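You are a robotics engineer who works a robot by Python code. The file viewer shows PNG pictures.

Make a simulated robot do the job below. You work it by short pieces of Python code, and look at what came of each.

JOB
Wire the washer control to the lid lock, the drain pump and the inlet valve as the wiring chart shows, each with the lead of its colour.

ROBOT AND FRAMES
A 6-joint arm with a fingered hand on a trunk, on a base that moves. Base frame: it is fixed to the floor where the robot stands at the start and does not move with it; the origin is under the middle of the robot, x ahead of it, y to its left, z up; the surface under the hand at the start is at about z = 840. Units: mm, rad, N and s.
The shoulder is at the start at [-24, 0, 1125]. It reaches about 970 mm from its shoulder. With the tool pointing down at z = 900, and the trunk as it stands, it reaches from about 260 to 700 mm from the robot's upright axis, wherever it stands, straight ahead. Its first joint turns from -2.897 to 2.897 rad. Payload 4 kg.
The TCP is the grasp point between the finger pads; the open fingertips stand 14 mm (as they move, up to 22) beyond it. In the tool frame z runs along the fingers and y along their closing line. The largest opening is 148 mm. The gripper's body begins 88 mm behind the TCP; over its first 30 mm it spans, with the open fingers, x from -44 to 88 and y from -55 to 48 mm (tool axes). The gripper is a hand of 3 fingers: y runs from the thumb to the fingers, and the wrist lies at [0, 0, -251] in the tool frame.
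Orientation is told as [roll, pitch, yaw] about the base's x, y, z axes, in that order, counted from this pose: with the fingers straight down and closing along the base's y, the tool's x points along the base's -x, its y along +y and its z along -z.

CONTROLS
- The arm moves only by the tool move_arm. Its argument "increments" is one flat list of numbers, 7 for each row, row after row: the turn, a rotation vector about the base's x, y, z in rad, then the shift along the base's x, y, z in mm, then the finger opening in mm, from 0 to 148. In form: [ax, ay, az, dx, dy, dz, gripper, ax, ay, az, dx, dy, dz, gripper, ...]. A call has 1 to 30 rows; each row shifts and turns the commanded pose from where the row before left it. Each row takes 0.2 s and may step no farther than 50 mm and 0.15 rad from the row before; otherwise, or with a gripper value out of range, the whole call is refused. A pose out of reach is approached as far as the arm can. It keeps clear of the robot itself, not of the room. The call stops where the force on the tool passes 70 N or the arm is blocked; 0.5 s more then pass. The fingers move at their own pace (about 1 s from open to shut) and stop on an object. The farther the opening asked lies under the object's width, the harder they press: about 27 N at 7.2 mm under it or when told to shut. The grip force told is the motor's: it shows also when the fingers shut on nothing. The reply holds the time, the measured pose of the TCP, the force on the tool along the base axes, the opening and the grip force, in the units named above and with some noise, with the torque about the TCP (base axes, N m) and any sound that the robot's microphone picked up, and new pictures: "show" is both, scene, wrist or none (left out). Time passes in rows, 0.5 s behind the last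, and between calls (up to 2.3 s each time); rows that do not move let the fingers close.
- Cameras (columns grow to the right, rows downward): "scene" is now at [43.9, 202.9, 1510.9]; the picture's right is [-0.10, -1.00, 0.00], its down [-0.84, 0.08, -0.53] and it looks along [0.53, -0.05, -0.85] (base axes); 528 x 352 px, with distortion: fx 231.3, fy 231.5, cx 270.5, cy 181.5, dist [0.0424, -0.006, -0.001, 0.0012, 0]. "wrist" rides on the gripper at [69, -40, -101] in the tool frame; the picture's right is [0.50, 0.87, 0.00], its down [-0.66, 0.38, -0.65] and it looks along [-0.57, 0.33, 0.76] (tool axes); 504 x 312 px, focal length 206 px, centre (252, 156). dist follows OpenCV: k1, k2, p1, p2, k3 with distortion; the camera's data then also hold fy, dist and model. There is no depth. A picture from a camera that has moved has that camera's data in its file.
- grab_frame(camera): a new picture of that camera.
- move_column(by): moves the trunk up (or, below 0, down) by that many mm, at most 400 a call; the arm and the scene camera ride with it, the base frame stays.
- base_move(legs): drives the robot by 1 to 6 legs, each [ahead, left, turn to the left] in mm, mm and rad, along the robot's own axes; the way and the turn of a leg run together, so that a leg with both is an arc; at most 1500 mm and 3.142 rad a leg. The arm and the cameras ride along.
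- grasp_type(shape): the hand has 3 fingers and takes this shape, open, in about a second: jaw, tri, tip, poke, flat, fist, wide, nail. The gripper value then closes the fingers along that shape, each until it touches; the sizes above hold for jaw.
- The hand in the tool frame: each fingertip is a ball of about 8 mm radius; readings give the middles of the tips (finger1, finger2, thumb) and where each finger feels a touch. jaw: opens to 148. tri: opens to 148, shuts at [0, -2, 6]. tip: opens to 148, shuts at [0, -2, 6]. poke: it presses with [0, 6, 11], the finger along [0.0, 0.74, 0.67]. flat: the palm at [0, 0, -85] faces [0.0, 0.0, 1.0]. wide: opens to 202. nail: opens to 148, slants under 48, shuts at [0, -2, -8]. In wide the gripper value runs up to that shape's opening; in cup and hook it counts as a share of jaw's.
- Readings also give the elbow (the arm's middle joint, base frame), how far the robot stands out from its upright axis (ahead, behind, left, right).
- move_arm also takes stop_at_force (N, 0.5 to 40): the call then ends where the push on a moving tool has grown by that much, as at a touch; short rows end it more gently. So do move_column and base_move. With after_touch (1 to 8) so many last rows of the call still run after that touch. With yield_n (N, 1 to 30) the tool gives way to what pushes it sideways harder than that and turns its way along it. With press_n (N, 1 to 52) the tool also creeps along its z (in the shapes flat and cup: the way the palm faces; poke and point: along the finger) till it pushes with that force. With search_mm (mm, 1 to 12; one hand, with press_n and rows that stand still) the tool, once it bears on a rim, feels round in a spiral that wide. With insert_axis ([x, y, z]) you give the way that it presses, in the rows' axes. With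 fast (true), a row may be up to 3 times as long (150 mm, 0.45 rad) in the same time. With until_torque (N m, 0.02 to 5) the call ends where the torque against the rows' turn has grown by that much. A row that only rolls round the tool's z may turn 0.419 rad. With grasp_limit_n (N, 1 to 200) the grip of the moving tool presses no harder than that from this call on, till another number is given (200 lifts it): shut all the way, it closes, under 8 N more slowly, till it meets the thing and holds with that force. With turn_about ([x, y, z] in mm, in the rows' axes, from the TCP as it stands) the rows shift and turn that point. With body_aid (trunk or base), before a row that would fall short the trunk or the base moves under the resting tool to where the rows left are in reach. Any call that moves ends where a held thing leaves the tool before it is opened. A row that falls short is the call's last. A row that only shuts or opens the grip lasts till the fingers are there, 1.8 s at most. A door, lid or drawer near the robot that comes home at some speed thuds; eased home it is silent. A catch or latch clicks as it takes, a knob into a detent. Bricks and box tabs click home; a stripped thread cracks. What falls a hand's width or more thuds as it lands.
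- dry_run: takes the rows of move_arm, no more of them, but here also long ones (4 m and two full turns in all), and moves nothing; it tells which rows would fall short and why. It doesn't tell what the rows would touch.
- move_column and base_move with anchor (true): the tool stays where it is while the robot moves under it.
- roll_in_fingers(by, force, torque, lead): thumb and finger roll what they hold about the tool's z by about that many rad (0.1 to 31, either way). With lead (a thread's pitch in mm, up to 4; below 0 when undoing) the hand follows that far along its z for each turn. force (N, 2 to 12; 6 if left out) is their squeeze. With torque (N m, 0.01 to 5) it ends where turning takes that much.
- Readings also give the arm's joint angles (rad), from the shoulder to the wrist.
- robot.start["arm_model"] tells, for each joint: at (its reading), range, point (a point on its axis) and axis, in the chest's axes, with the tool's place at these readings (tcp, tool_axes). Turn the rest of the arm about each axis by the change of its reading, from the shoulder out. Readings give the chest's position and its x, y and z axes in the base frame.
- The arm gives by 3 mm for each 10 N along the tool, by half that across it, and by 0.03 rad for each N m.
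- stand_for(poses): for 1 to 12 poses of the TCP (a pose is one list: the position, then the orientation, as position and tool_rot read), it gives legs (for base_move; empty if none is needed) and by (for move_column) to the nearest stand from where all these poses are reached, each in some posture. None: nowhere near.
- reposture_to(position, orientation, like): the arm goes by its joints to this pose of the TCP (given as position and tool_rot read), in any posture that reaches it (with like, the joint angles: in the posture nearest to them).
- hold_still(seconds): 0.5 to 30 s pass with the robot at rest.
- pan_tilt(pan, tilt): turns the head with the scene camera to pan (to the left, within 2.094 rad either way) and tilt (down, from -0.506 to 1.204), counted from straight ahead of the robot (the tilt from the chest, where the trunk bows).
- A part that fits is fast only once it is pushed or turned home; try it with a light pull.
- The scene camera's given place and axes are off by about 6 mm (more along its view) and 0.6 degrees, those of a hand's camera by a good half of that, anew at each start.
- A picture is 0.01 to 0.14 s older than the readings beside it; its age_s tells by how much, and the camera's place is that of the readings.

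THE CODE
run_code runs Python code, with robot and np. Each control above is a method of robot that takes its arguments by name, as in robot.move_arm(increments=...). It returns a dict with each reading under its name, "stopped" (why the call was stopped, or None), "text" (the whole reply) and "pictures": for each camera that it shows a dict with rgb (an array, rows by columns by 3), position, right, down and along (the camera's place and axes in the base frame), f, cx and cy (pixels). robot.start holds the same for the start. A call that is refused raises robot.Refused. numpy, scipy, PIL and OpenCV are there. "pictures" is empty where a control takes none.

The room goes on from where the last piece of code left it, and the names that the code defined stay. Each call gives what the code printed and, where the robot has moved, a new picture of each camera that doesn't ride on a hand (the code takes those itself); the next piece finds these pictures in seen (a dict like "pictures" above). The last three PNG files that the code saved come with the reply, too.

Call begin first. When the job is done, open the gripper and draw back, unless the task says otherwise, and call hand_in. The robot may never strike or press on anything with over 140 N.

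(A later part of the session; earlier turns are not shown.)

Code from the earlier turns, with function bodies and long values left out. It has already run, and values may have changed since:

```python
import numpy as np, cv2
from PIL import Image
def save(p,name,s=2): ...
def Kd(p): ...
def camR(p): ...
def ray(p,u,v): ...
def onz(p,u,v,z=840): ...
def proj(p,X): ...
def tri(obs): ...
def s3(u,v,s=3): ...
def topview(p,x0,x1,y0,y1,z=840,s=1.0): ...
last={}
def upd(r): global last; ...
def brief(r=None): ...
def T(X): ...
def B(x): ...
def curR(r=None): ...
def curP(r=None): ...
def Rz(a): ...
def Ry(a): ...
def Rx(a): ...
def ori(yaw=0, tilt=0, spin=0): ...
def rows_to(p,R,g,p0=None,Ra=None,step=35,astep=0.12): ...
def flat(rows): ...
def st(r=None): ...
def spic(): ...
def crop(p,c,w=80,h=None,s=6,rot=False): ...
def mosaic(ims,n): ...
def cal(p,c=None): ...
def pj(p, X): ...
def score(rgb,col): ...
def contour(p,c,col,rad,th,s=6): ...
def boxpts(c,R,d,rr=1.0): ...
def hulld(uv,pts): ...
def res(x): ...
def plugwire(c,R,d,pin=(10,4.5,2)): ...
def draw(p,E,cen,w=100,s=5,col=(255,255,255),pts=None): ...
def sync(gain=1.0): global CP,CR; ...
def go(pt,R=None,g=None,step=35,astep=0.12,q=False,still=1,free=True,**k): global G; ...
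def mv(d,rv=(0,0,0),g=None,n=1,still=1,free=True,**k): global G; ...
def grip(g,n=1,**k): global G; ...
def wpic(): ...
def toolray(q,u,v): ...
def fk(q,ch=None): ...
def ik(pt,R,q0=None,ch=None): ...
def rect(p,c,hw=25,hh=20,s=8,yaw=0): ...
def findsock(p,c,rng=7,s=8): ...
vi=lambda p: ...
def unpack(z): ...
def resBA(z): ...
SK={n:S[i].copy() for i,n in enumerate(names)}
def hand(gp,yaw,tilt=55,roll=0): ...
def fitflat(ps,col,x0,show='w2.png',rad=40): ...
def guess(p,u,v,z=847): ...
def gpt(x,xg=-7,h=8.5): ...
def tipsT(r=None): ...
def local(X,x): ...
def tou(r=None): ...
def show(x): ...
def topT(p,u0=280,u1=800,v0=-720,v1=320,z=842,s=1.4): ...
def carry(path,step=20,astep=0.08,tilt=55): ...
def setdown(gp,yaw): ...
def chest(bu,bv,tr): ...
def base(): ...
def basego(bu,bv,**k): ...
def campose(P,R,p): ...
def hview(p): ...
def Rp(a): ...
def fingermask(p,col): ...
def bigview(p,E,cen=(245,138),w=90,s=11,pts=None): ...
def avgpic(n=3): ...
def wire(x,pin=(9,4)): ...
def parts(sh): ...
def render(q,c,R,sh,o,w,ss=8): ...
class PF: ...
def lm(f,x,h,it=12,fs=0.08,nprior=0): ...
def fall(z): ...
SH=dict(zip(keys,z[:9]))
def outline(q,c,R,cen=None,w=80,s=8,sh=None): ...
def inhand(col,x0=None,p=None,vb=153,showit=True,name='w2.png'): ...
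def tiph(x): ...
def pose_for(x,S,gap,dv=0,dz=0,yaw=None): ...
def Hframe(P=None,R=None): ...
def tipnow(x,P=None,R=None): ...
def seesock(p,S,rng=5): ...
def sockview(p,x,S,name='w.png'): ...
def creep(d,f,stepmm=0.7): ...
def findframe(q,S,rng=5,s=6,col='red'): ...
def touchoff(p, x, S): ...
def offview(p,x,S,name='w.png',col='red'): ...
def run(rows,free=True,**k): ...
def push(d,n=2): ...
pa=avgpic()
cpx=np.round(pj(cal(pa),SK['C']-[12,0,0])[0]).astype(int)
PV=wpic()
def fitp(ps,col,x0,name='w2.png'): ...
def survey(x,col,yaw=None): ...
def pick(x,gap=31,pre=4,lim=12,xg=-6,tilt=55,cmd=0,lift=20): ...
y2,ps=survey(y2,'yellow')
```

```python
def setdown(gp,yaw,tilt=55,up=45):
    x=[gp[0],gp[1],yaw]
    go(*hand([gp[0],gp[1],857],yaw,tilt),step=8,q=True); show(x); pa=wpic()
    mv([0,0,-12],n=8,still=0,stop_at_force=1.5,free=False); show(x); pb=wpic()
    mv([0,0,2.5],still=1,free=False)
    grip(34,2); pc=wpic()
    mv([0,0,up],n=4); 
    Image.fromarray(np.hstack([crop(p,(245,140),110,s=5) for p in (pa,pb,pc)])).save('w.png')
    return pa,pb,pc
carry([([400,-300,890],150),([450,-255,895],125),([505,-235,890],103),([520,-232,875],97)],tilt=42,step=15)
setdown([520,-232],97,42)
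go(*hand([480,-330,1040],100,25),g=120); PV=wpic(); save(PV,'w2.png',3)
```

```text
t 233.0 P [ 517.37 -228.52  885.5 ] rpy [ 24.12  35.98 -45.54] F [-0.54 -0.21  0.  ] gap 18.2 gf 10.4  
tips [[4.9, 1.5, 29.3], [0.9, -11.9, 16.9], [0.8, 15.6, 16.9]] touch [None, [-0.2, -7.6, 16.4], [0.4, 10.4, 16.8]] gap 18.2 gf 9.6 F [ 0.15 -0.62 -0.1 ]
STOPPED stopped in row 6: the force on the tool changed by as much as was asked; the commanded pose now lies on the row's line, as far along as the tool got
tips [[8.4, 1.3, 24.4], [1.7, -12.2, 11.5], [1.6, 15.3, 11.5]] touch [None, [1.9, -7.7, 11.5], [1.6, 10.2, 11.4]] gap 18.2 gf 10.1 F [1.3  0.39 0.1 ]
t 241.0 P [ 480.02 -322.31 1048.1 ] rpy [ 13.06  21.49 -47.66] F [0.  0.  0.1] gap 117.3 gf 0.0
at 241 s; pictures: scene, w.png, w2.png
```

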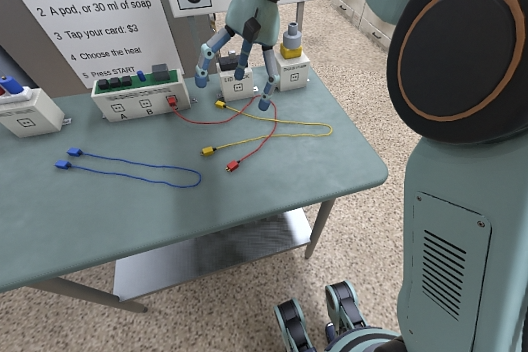

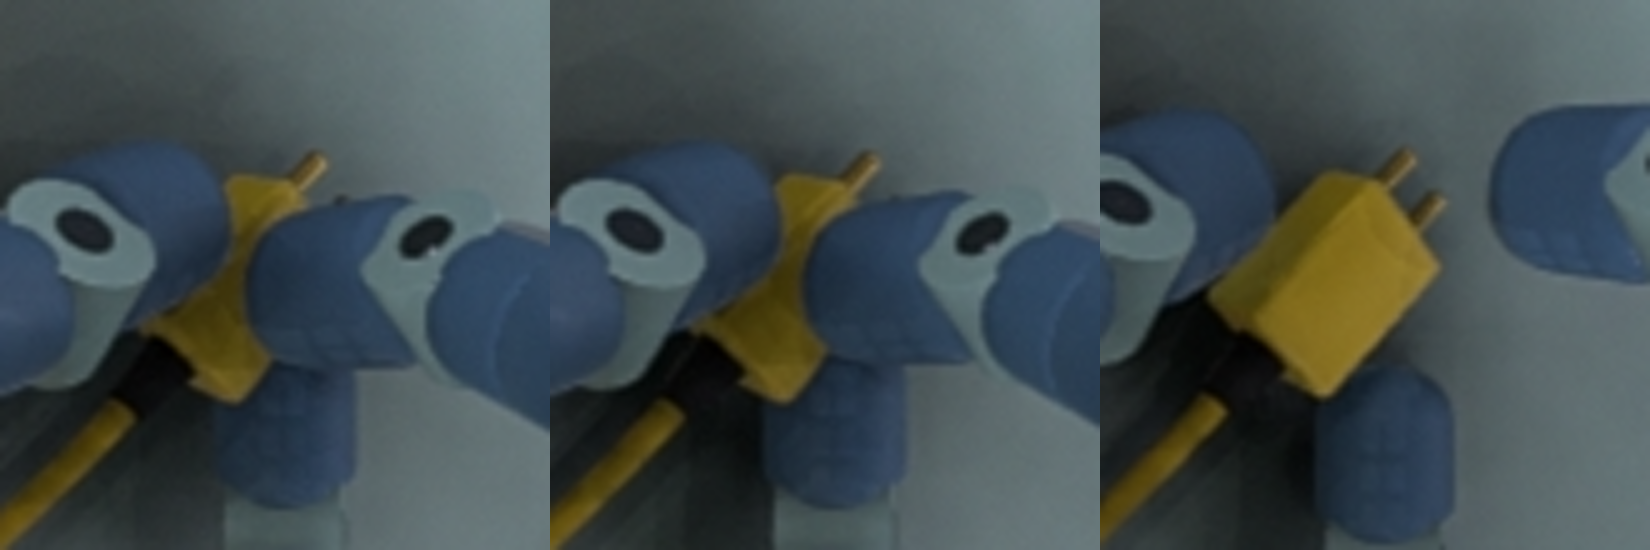

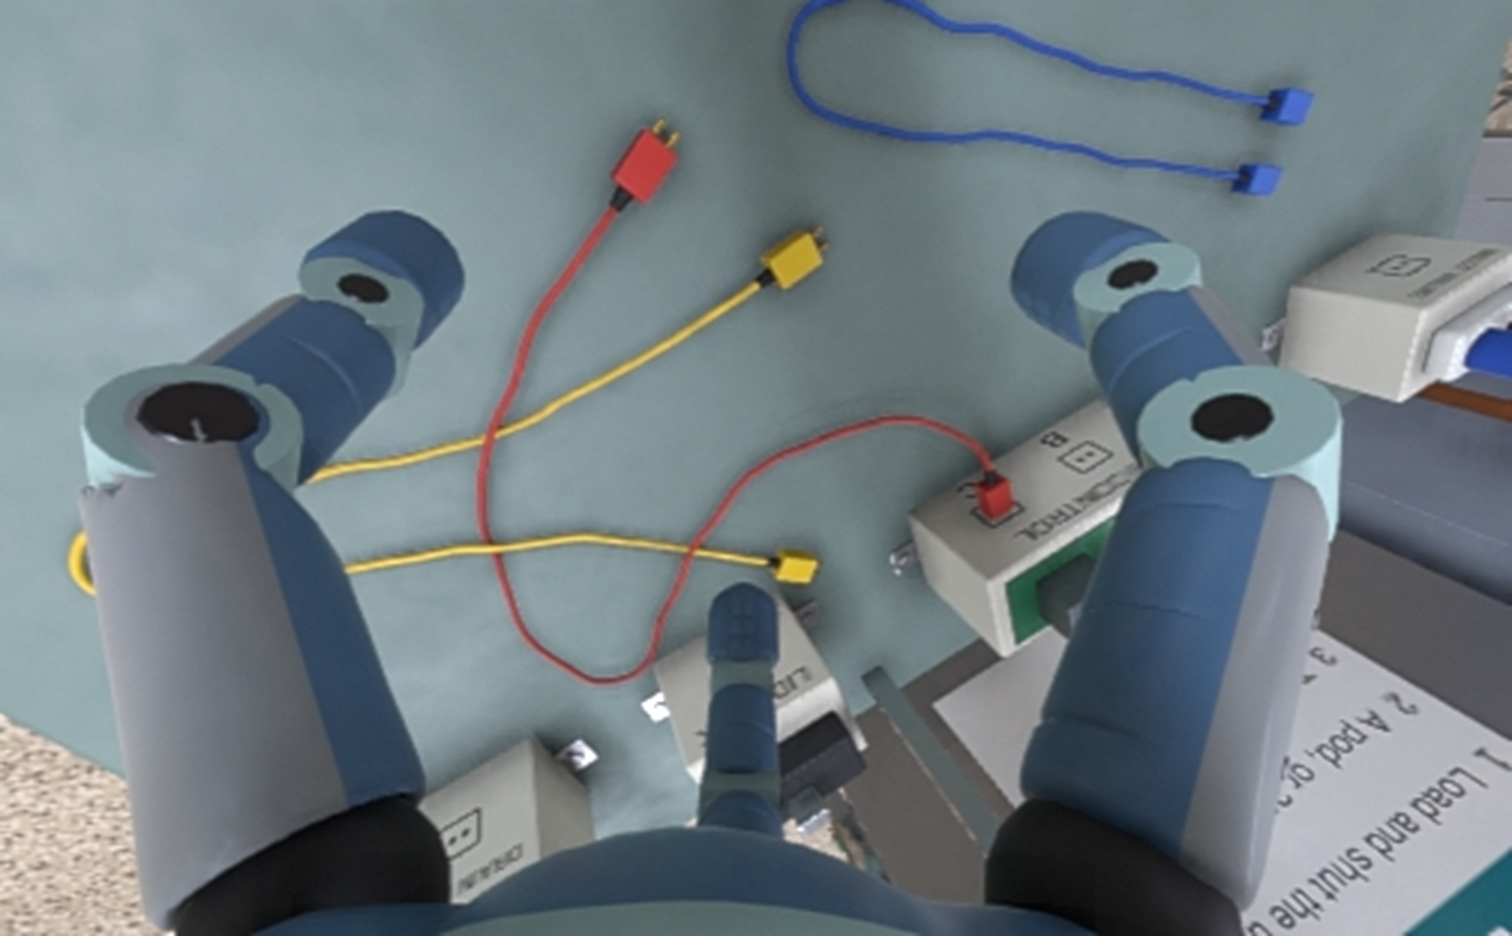

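```python
r2=fitflat([PV],'red',[*guess(PV,215,55),120],rad=24,show=None)
y2=fitflat([PV],'yellow',[*guess(PV,264,86),100],rad=24,show=None)
r2,ps=survey(r2,'red')
PK=pick(r2,tilt=45,cmd=15,lim=10,xg=-4)
```

```text
red [ 448.81 -278.9   115.76] res 0.24
yellow [ 519.44 -226.1    96.69] res 0.2
red [ 446.04 -279.69  115.1 ] res 0.44
red [ 446.07 -279.83  115.49] 0.104
[-0.038, 0.377, 0.0, 1.436, 0.651, 1.47, -1.127]
above [[17.4, 0.5, 49.1], [-8.2, -18.5, 25.2], [-7.2, 20.5, 25.3]]
tips [[19.2, -1.0, 35.3], [-6.4, -20.0, 11.4], [-5.5, 19.1, 11.5]] touch [None, None, None] gap 31.6 gf 0.1 F [-0.91 -0.69  0.4 ]
STOPPED stopped in row 6: the force on the tool changed by as much as was asked; the commanded pose now lies on the row's line, as far along as the tool got
tips [[19.2, 0.5, 34.0], [-6.5, -18.5, 10.1], [-5.3, 21.1, 9.9]] touch [None, None, [-1.9, 18.8, -0.8]] gap 30.7 gf 0.1 F [0.75 0.44 2.36]
tips [[6.0, -0.5, 25.5], [-3.0, -15.3, 12.2], [-2.7, 14.6, 11.2]] touch [None, [-2.6, -9.3, 12.0], [-2.6, 8.9, 12.1]] gap 19.4 gf 5.8 F [0.29 0.09 0.59]
tips [[3.1, 0.6, 23.7], [-1.3, -15.4, 10.7], [-2.9, 14.7, 11.0]] touch [None, [-1.9, -9.0, 11.2], [-2.1, 9.3, 11.6]] gap 16.5 gf 4.7 F [-0.13  0.15  0.02]
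tips [[4.3, -0.0, 46.3], [-3.4, -14.9, 32.3], [-3.7, 14.3, 32.8]] touch [None, [-3.8, -9.7, 32.2], [-4.3, 8.8, 31.8]] gap 16.7 gf 4.8 F [ 0.09 -0.02  0.15]
[[6.0, 3.9, 1.7], [-14.7, 9.2, 6.2], [-0.1, -16.1, 5.7]]
at 252 s; pictures: scene, w2.png, w.png
```

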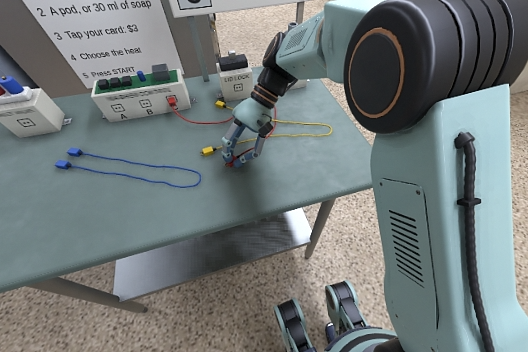

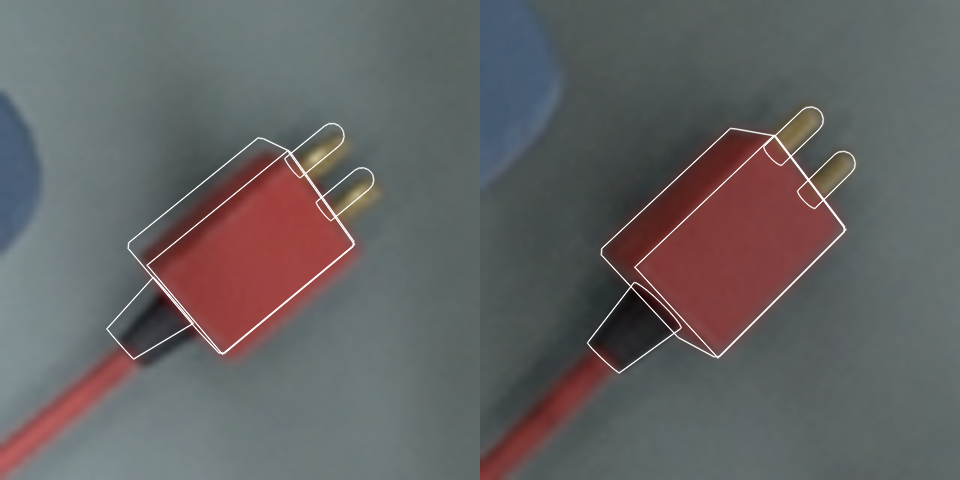

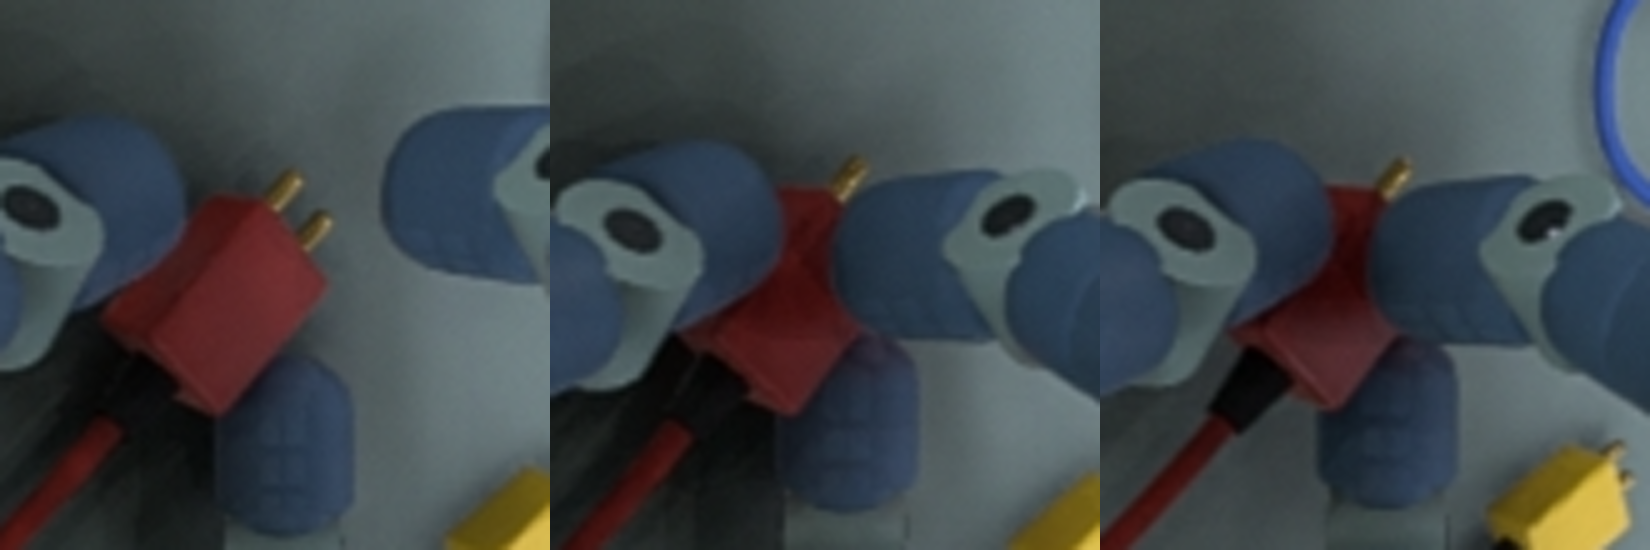

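```python
grip(12,2,grasp_limit_n=10); st()
carry([([455,-280,895],115),([510,-250,900],103),([560,-228,895],95),([572,-222,875],93)],tilt=45,step=15)
setdown([572,-222],93,45)
go(*hand([480,-330,1040],100,25),g=120); PV=wpic(); save(PV,'w2.png',3)
```

```text
t 253.1 P [ 446.49 -281.7   882.5 ] rpy [ 26.24  37.64 -25.65] F [ 0.62 -0.35 -0.2 ] gap 16.3 gf 9.6  
t 256.2 P [ 571.91 -219.74  885.6 ] rpy [ 26.7   37.7  -47.31] F [-0.44 -0.42 -0.4 ] gap 15.7 gf 10.4  
tips [[4.9, 0.1, 27.8], [0.1, -15.2, 15.7], [0.6, 14.2, 16.5]] touch [[9.1, 3.8, 20.5], [0.7, -9.7, 15.8], [1.0, 7.4, 15.6]] gap 15.7 gf 10.3 F [-0.36 -0.48  0.4 ]
STOPPED stopped in row 6: the force on the tool changed by as much as was asked; the commanded pose now lies on the row's line, as far along as the tool got
tips [[4.9, 0.7, 23.5], [1.5, -15.5, 11.4], [1.3, 13.1, 11.3]] touch [[9.1, 0.4, 13.8], [1.1, -10.8, 11.4], [2.0, 7.5, 11.0]] gap 15.8 gf 10.5 F [1.18 0.23 0.1 ]
t 264.1 P [ 480.22 -323.86 1050.5 ] rpy [ 13.24  21.6  -47.77] F [-0.8  -0.39  0.8 ] gap 116.8 gf 0.0
at 264 s; pictures: scene, w.png, w2.png
```

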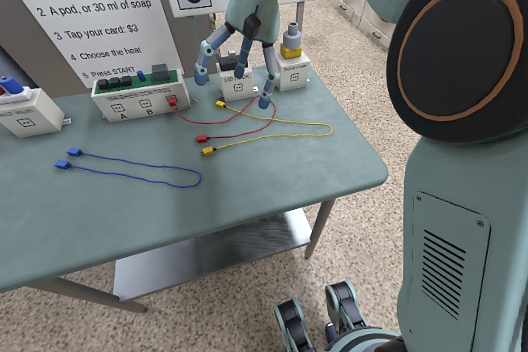

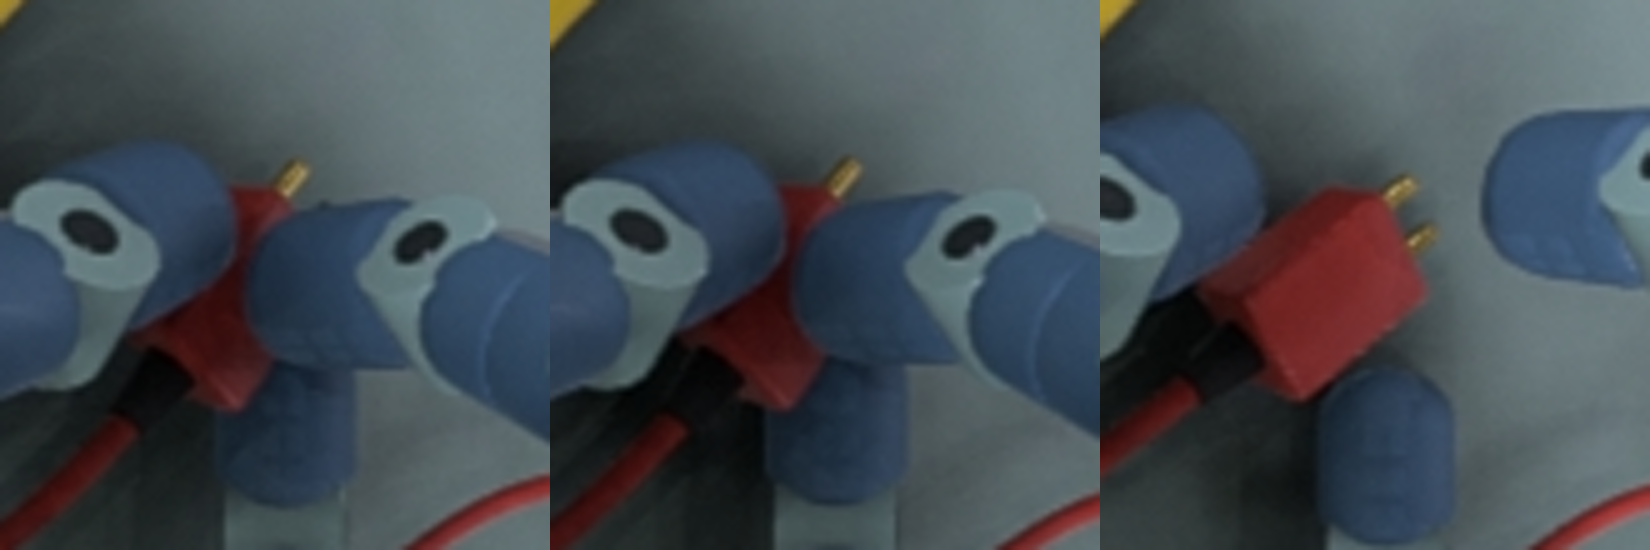

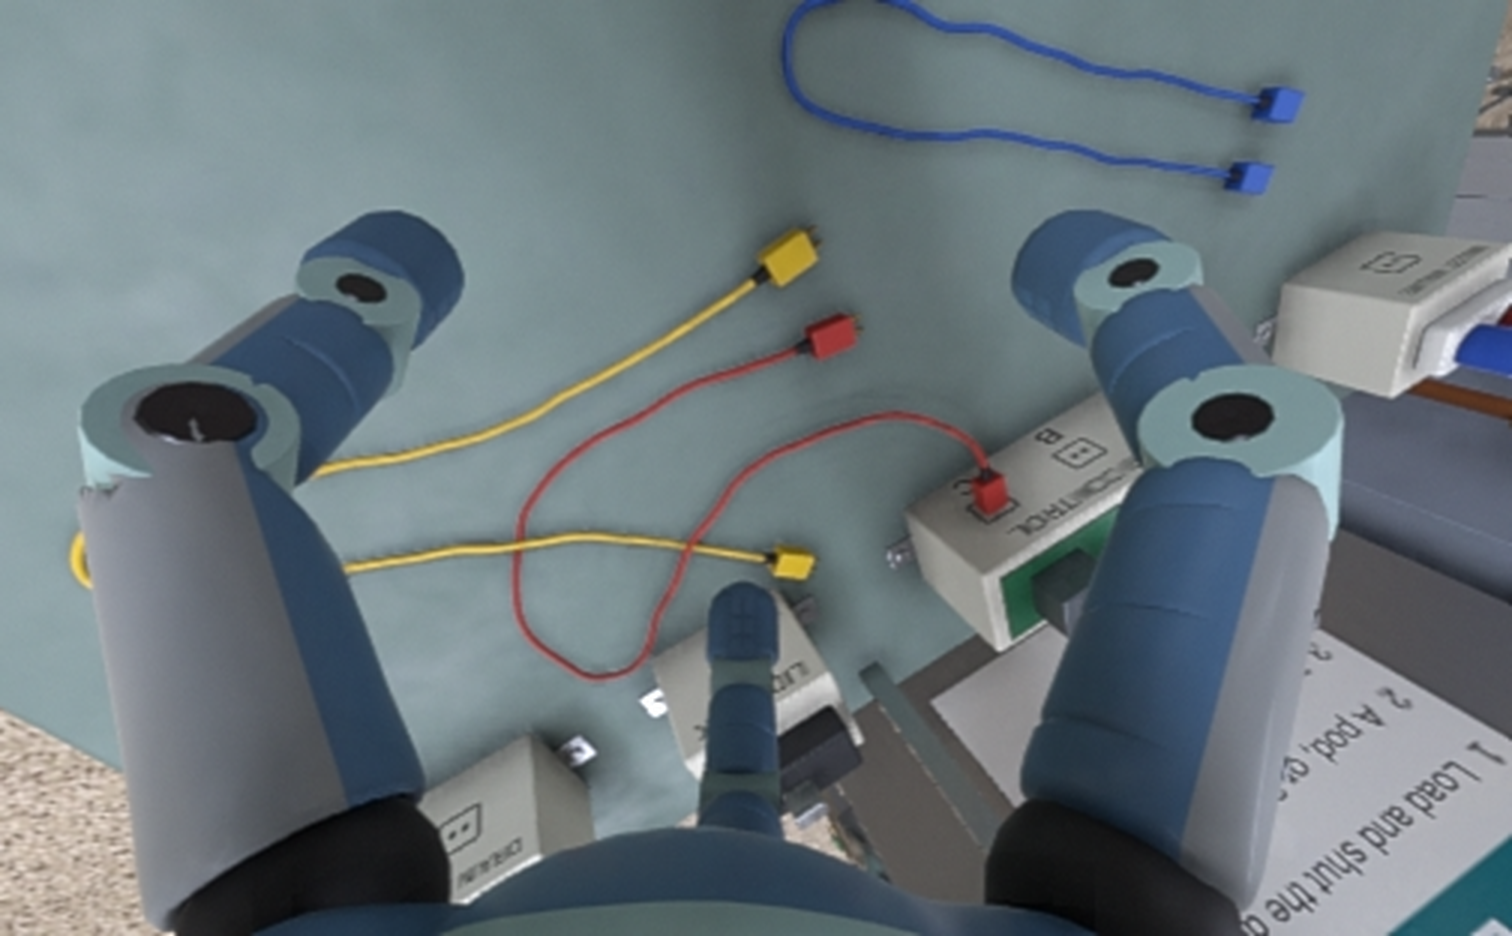

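```python
y1=fitflat([PV],'yellow',[*guess(PV,264,187),48],rad=18,show=None)
y2=fitflat([PV],'yellow',[*guess(PV,263,86),100],rad=24,show=None)
r2=fitflat([PV],'red',[*guess(PV,277,112),85],rad=24,show=None)
for bu,bv in [(-16,-100),(-16,-140)]:
    q=np.array([0.3,0.49,0,1.41,0.66,1.0,-0.5]); ch=chest(bu,bv,-200)
    for gp,yaw,tl in [([690,-290,905],45,30),([707,-296,862],20,40),([684,-288,849],49,55),([660,-366,890],0,55),([705,-366,890],-4,58)]:
        q,e,m=ik(*hand(gp,yaw,tl),q,ch); print(bv,gp,q,e,m)
```

```text
yellow [ 708.16 -298.55   43.63] res 0.37
yellow [ 518.63 -227.23   96.65] res 0.2
red [ 571.86 -218.72   79.75] res 0.2
-100 [690, -290, 905] [ 0.44  0.98  0.    0.21  0.59  1.52 -0.12] 0.037 1.02
-100 [707, -296, 862] [ 0.43  0.67  0.    1.    0.75  0.85 -0.09] 0.0 0.85
-100 [684, -288, 849] [ 0.55  0.87  0.    0.81  1.13  1.29 -0.7 ] 0.0 0.87
-100 [660, -366, 890] [ 0.53  0.45  0.    1.5   1.45  0.49 -0.6 ] 0.0 0.49
-100 [705, -366, 890] [ 0.47  0.52  0.    1.38  1.5   0.39 -0.57] 0.0 0.39
-140 [690, -290, 905] [ 0.39  0.89  0.    0.37  0.56  1.46 -0.11] 0.0 1.02
-140 [707, -296, 862] [ 0.37  0.62  0.    1.09  0.75  0.78 -0.06] 0.0 0.78
-140 [684, -288, 849] [ 0.5   0.78  0.    0.97  1.15  1.21 -0.75] 0.0 0.8
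-140 [660, -366, 890] [ 0.46  0.4   0.    1.57  1.52  0.43 -0.65] 0.0 0.43
-140 [705, -366, 890] [ 0.41  0.48  0.    1.45  1.6   0.32 -0.66] 0.0 0.32
at 264 s; pictures: none, as the robot has not moved
```

```python
go(*hand([480,-450,1040],60,25),g=90,q=True)
basego(-5,-120)
go(*hand([640,-290,950],40,35),g=90,q=True); pa=wpic()
go(*hand([680,-305,905],40,42),g=80,q=True); pb=wpic(); print(last['joint angles'])
y1=fitflat([pb],'yellow',y1,rad=25,show=None); y1=fitp([pb],'yellow',y1); save(pb,'w.png',3)
for p in (pa,pb): print(findsock(cal(p),SK['lock'])[1:])
```

```text
base [  -5.59 -126.51] 0.657 None
[0.494, 0.668, 0.0, 0.908, 0.852, 1.173, -0.382]
yellow [ 708.34 -297.48   44.08] res 0.41
yellow [ 707.33 -297.69   45.01] 0.112
(array([ 723.38, -364.64,  884.53]), np.float32(0.9819815))
(array([ 723.38, -365.89,  883.15]), np.float32(0.9202765))
at 272 s; pictures: scene, w2.png, w.png
```

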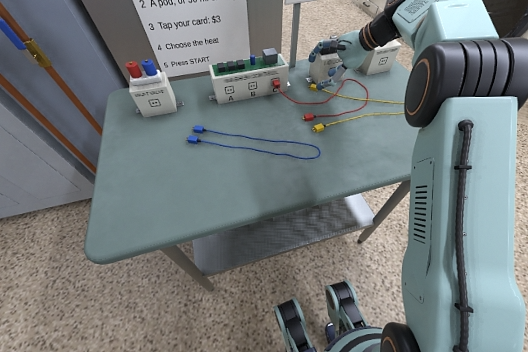

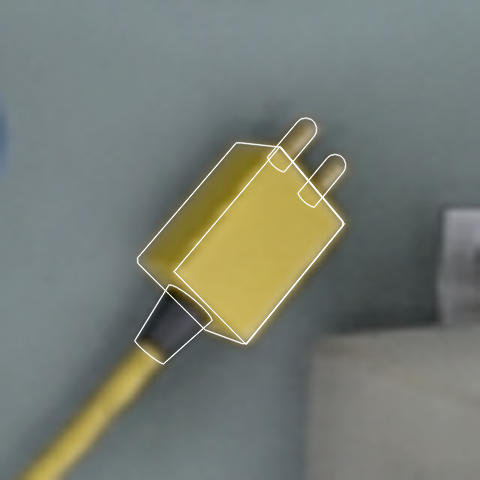

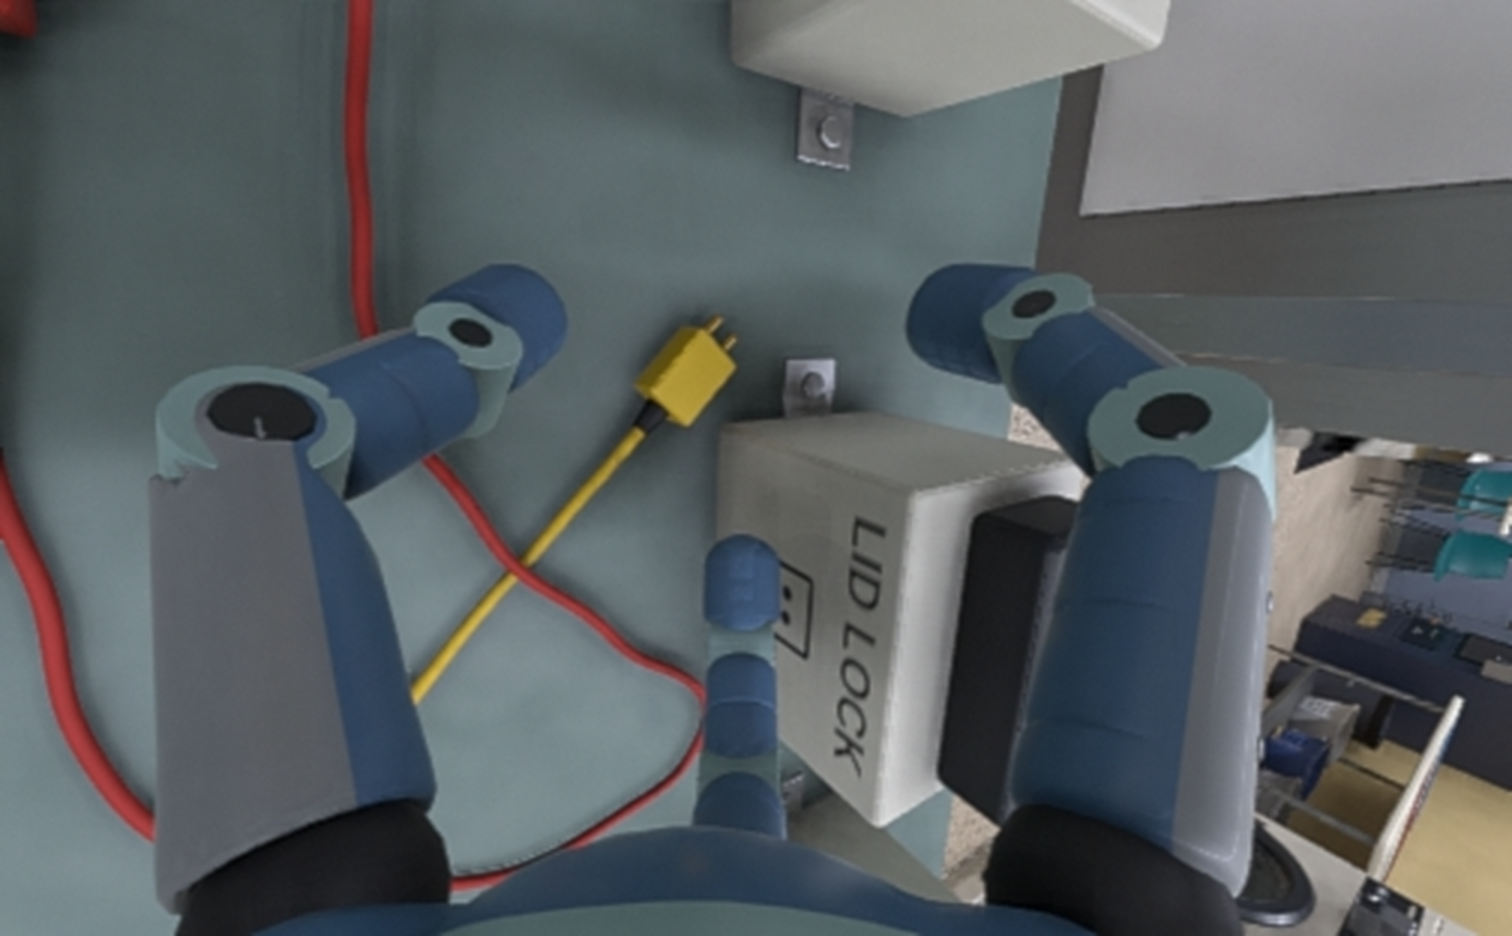

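```python
grip(3,2,grasp_limit_n=3)
def over(x,h,yaw,tilt=40):
    c=np.array([x[0],x[1],840+h])-Rz(yaw)@[3.8,0,0]-[0,0,3.2]; return hand(c,yaw,tilt)
go(*over(y1,50,30),q=True); go(*over(y1,30,30),step=5,q=True,stop_at_force=2); show(y1)
mv([0,0,-10],n=10,still=0,stop_at_force=2.5,free=False); grip(3,2); show(y1); pa=wpic()
mv([-20,14,0],n=8,still=2,free=False); show(y1); pb=wpic()
mv([0,0,30],n=5); sync()
go(*hand([675,-295,905],40,42),g=80,q=True); pc=wpic()
Image.fromarray(np.hstack([crop(p,(245,140),140,s=4) for p in (pa,pb,pc)])).save('w.png')
```

```text
tips [[10.6, -3.0, 39.6], [-2.6, -7.5, 31.9], [2.3, 9.2, 30.0]] touch [None, None, None] gap 4.7 gf 0.1 F [-0.36  0.02  0.  ]
STOPPED stopped in row 10: the force on the tool changed by as much as was asked; the commanded pose now lies on the row's line, as far along as the tool got
tips [[9.7, -2.6, 33.3], [-3.5, -7.0, 25.6], [2.0, 8.0, 24.1]] touch [None, None, [3.5, 6.9, 15.2]] gap 3.9 gf 0.1 F [ 0.07 -0.15  1.85]
tips [[5.5, 19.2, 32.8], [-7.1, 15.2, 24.4], [-2.6, 30.9, 23.1]] touch [None, None, None] gap 2.9 gf 0.1 F [ 0.02  0.34 -0.28]
at 285 s; pictures: scene, w.png
```

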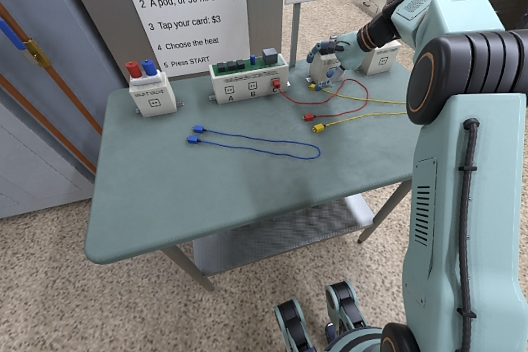

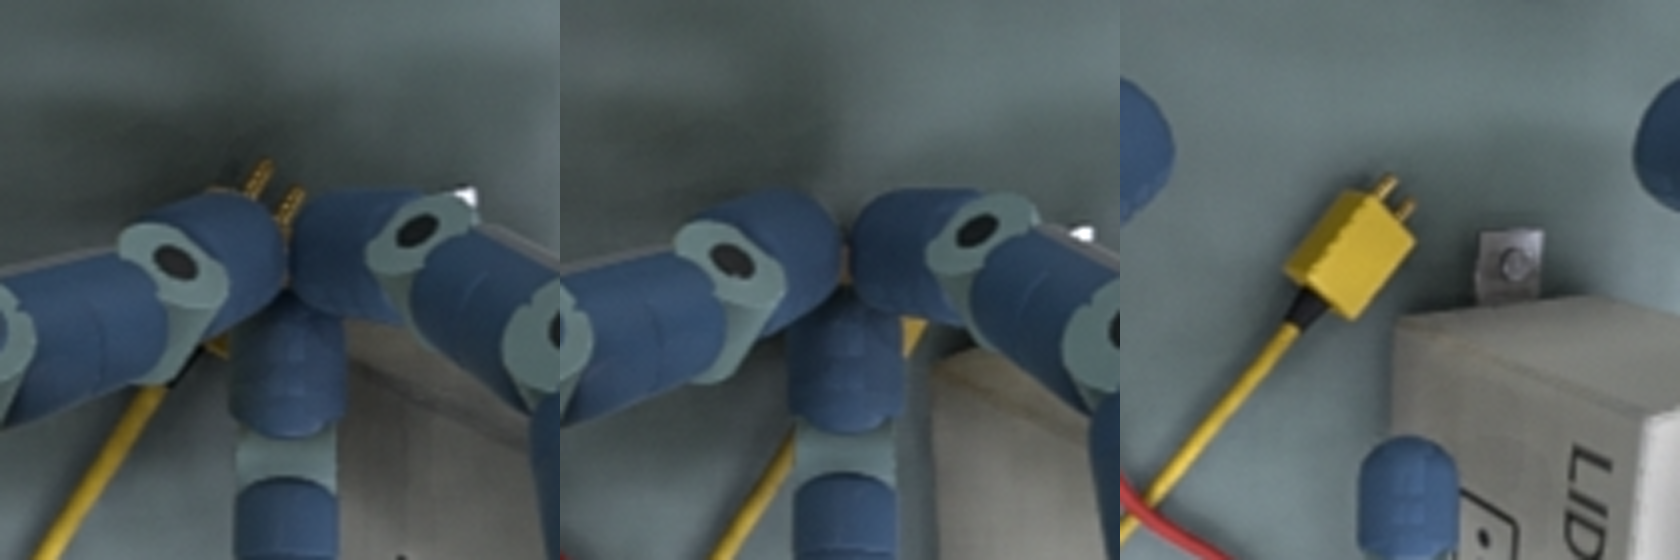

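```python
y1=fitp([pc],'yellow',y1,name=None)
grip(3,2,grasp_limit_n=3)
def over2(x,h,yaw=35,tilt=40):
    c=np.array([x[0],x[1],840+h])+Rz(x[2])@[2,5.5,0]-Rz(yaw)@[3.8,0,0]-[0,0,3.2]; return hand(c,yaw,tilt,roll=14)
go(*over2(y1,50),q=True); go(*over2(y1,31),step=5,q=True,stop_at_force=2); show(y1)
mv([0,0,-10],n=10,still=0,stop_at_force=3,free=False); mv([0,0,-1.2],still=2,free=False); show(y1); pa=wpic()
d=Rz(y1[2])@[-20,12,0]
mv(d/2,n=5,still=2,free=False); show(y1); mv(d/2,n=5,still=2,free=False); show(y1); pb=wpic()
mv([0,0,30],n=5); sync()
go(*hand([670,-300,905],40,42),g=80,q=True); pc=wpic()
Image.fromarray(np.hstack([crop(p,(245,140),140,s=4) for p in (pa,pb,pc)])).save('w.png')
```

```text
yellow [ 707.72 -297.4    45.44] 0.104
tips [[10.8, 0.5, 40.3], [-0.7, -3.8, 28.4], [3.3, 12.5, 32.2]] touch [None, None, None] gap 2.3 gf 0.0 F [ 0.26 -0.32  0.6 ]
STOPPED stopped in row 10: the force on the tool changed by as much as was asked; the commanded pose now lies on the row's line, as far along as the tool got
tips [[11.2, 1.1, 32.5], [1.3, -1.8, 21.7], [3.7, 13.1, 24.4]] touch [None, [-0.8, -2.4, 14.5], None] gap 1.9 gf 0.0 F [-0.06 -0.29  4.48]
tips [[1.8, 5.8, 32.9], [-8.9, 1.2, 22.7], [-5.8, 17.8, 24.7]] touch [None, [-10.5, 1.0, 14.1], None] gap 2.6 gf 0.0 F [1.76 0.68 5.95]
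tips [[-8.8, 12.7, 30.8], [-23.8, 5.4, 13.3], [-16.3, 24.7, 22.8]] touch [None, None, None] gap 2.7 gf 0.0 F [-0.44 -0.08  2.82]
at 301 s; pictures: scene, w.png
```

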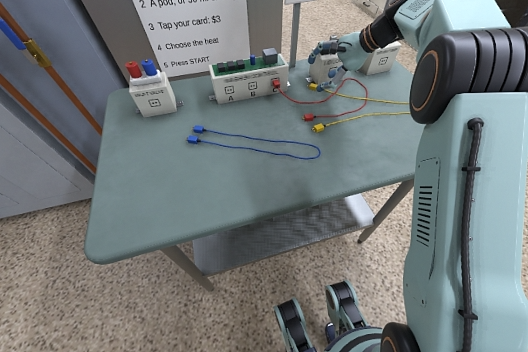

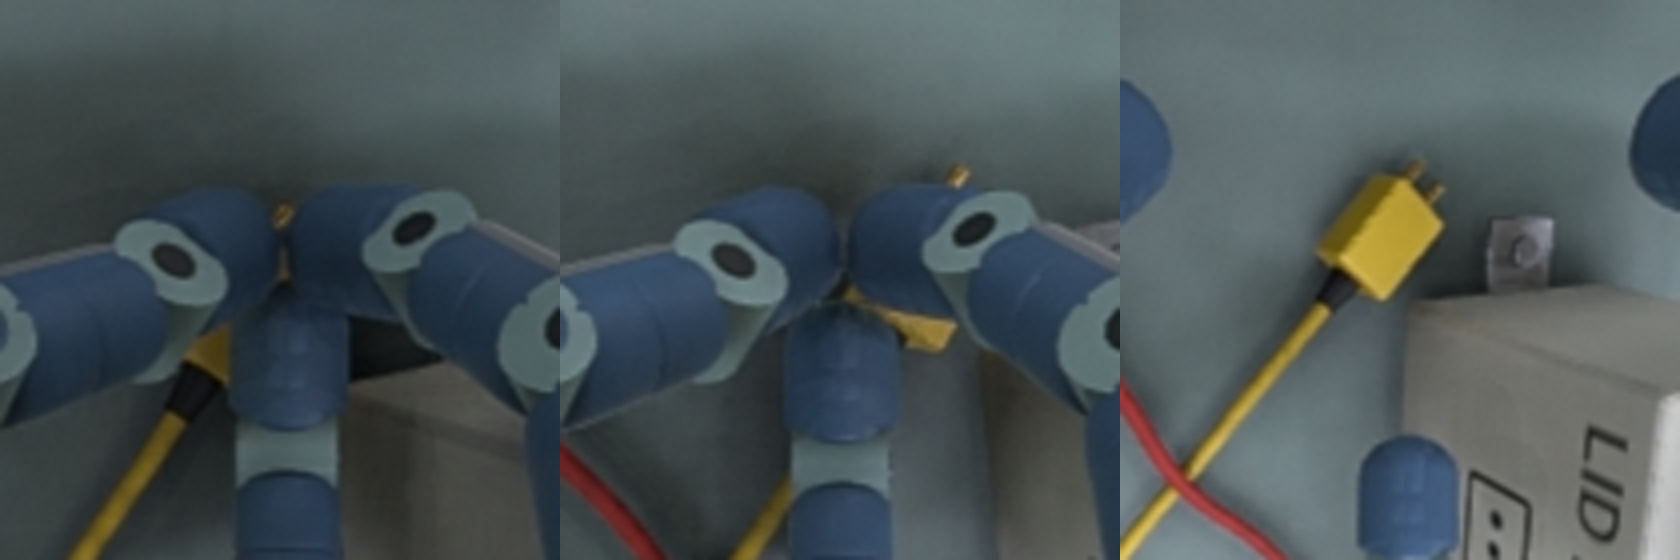

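```python
y1=fitp([pc],'yellow',y1,name=None)
grip(60,3); tf=np.array(last['fingertips'][1]); print(tf)
def f2pose(P,yaw=10,tilt=42):
    _,R=hand([0,0,0],yaw,tilt,roll=6); return np.array(P)-T(R@tf),R
P=np.array([y1[0],y1[1],840])+Rz(y1[2])@[-17.5,-20,0]; print(P)
go(*f2pose(P+[0,0,45]),q=True); show(y1)
go(*f2pose(P+[0,0,12]),step=3,q=True,stop_at_force=2); show(y1); pa=wpic()
if not last['stopped']:
    mv([-9,21,0],n=10,still=1,stop_at_force=3); show(y1)
pb=wpic()
mv([1,-3,0],still=0); mv([0,0,35],n=5); sync()
go(*hand([670,-290,905],25,42),g=80,q=True); pc=wpic()
Image.fromarray(np.hstack([crop(p,(245,140),140,s=4) for p in (pa,pb,pc)])).save('w.png')
```

```text
yellow [ 710.62 -296.85   45.35] 0.109
[-33.1  18.5   6.7]
[ 712.55 -323.35  840.  ]
tips [[34.3, -21.2, 86.5], [-16.3, -19.7, 44.2], [20.9, 33.5, 52.9]] touch [None, None, None] gap 60.2 gf 0.0 F [-0.15  0.62  0.6 ]
tips [[33.9, -21.5, 54.0], [-16.7, -20.2, 11.8], [20.4, 33.0, 20.3]] touch [None, None, None] gap 60.2 gf 0.1 F [-0.15 -1.02  0.  ]
tips [[43.8, 0.8, 54.3], [-6.7, 2.1, 12.1], [30.4, 55.3, 20.6]] touch [None, None, None] gap 60.2 gf 0.0 F [ 0.16  0.38 -0.3 ]
at 312 s; pictures: scene, w.png
```

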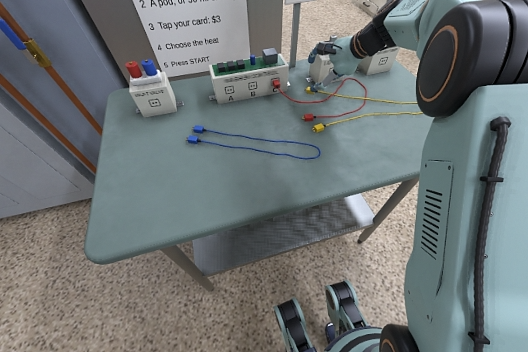

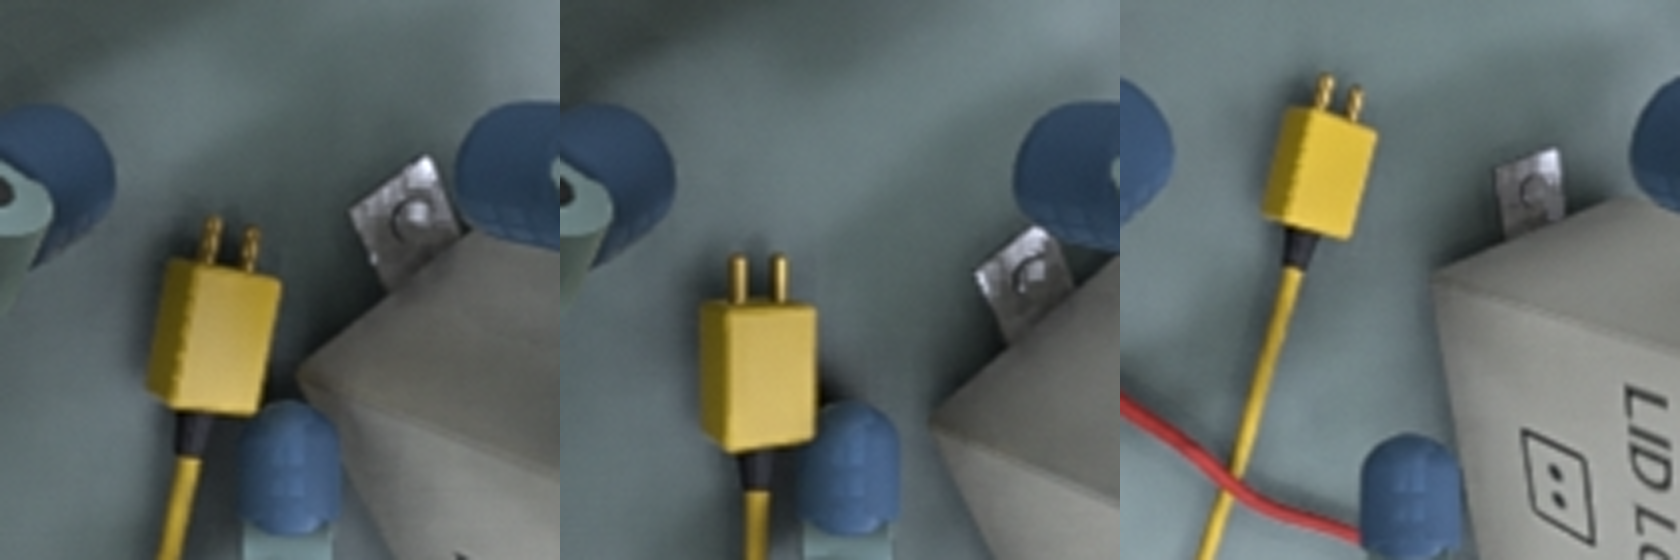

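```python
y1=fitflat([pc],'yellow',[*guess(pc,245-70+200/4,140-70+172/4),52],rad=25,show=None)
go(*hand(gpt(y1,h=60)+[-8,8,0],40,42),g=80,q=True); pd=wpic()
y1=fitp([pc,pd],'yellow',y1)
g_=gpt(y1,-6)
for nm,l in dict(tip=(-2,-20.5),dist=(-18,-28),knuckle=(-46,-47),palm=(-80,-50)).items(): print(nm,g_+Rz(y1[2])@[*l,0])
print(ik(*hand(g_,y1[2])))
```

```text
yellow [ 696.54 -278.02   56.81] res 0.45
yellow [ 696.06 -278.52   57.46] 0.112
tip [ 709.04 -296.29  848.5 ]
dist [ 706.75 -313.82  848.5 ]
knuckle [ 707.71 -347.64  848.5 ]
palm [ 691.95 -377.92  848.5 ]
(array([ 0.52,  0.95,  0.  ,  0.64,  1.09,  1.42, -0.68]), 0.0, 1.12)
at 313 s; pictures: scene, w2.png
```

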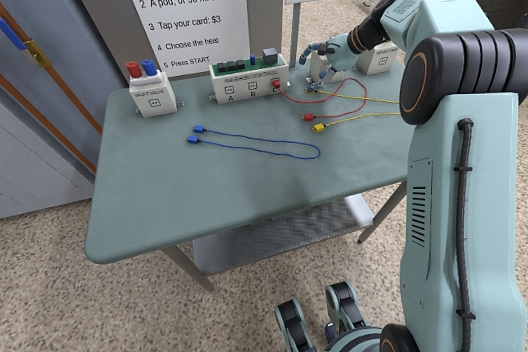

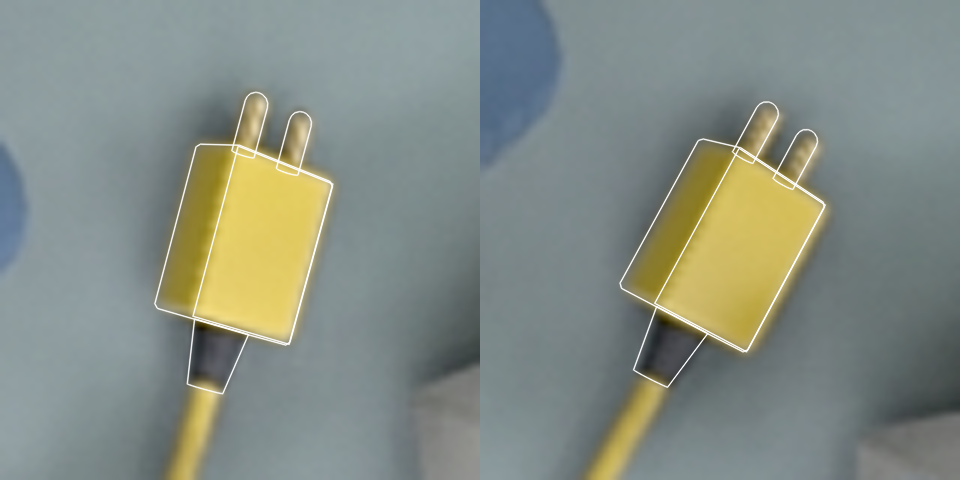

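```python
x=y1.copy(); gg=gpt(y1,-6); x[2]=52; x[:2]=(gg+Rz(52)@[6,0,0])[:2]
go(*hand(gpt(x,-6,h=60)+[-10,10,0],45,50),g=31,q=True)
PK=pick(x,tilt=55,cmd=0,lim=12,xg=-6,lift=15)
xh=inhand('yellow',[8,0,-4,0,2,0])
```

```text
above [[12.9, 1.0, 51.8], [-5.2, -19.2, 22.7], [-5.6, 19.2, 23.7]]
tips [[11.6, 0.4, 40.9], [-6.5, -19.8, 11.8], [-6.9, 18.6, 12.8]] touch [None, None, None] gap 30.9 gf 0.1 F [-1.44  0.09  0.3 ]
STOPPED stopped in row 6: the force on the tool changed by as much as was asked; the commanded pose now lies on the row's line, as far along as the tool got
tips [[11.7, 1.1, 37.8], [-6.3, -19.0, 8.7], [-7.1, 20.7, 9.3]] touch [None, None, [-2.4, 19.7, 0.4]] gap 32.5 gf 0.1 F [ 0.57 -0.06  0.67]
tips [[1.6, 1.4, 30.0], [-4.8, -14.8, 14.4], [-6.0, 15.3, 12.5]] touch [None, [-6.4, -8.5, 14.1], [-4.8, 9.6, 12.8]] gap 19.7 gf 6.2 F [ 0.15 -0.29  0.48]
tips [[-2.9, -0.0, 25.1], [-4.6, -14.3, 15.6], [-6.0, 14.2, 13.1]] touch [[0.3, -3.9, 17.5], [-3.9, -9.3, 14.7], [-4.8, 8.8, 13.4]] gap 18.4 gf 12.1 F [-0.11 -0.24 -0.02]
tips [[-5.0, -0.1, 39.3], [-5.1, -14.6, 27.9], [-5.7, 13.5, 27.4]] touch [[-0.7, -5.0, 30.2], [-5.4, -9.1, 27.5], [-4.8, 9.0, 27.1]] gap 17.7 gf 12.0 F [ 0.58 -0.18  0.14]
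[[2.2, 1.0, -1.5], [-13.2, 8.8, 5.0], [0.2, -15.9, 4.7]]
inhand [ 8.71 -0.08 -4.22  5.75 -1.88 -6.74] tip [30.77  2.14 -3.49] pinch in plug [-7.91 -0.03  6.45] res 0.159
at 322 s; pictures: scene, w.png, w2.png
```

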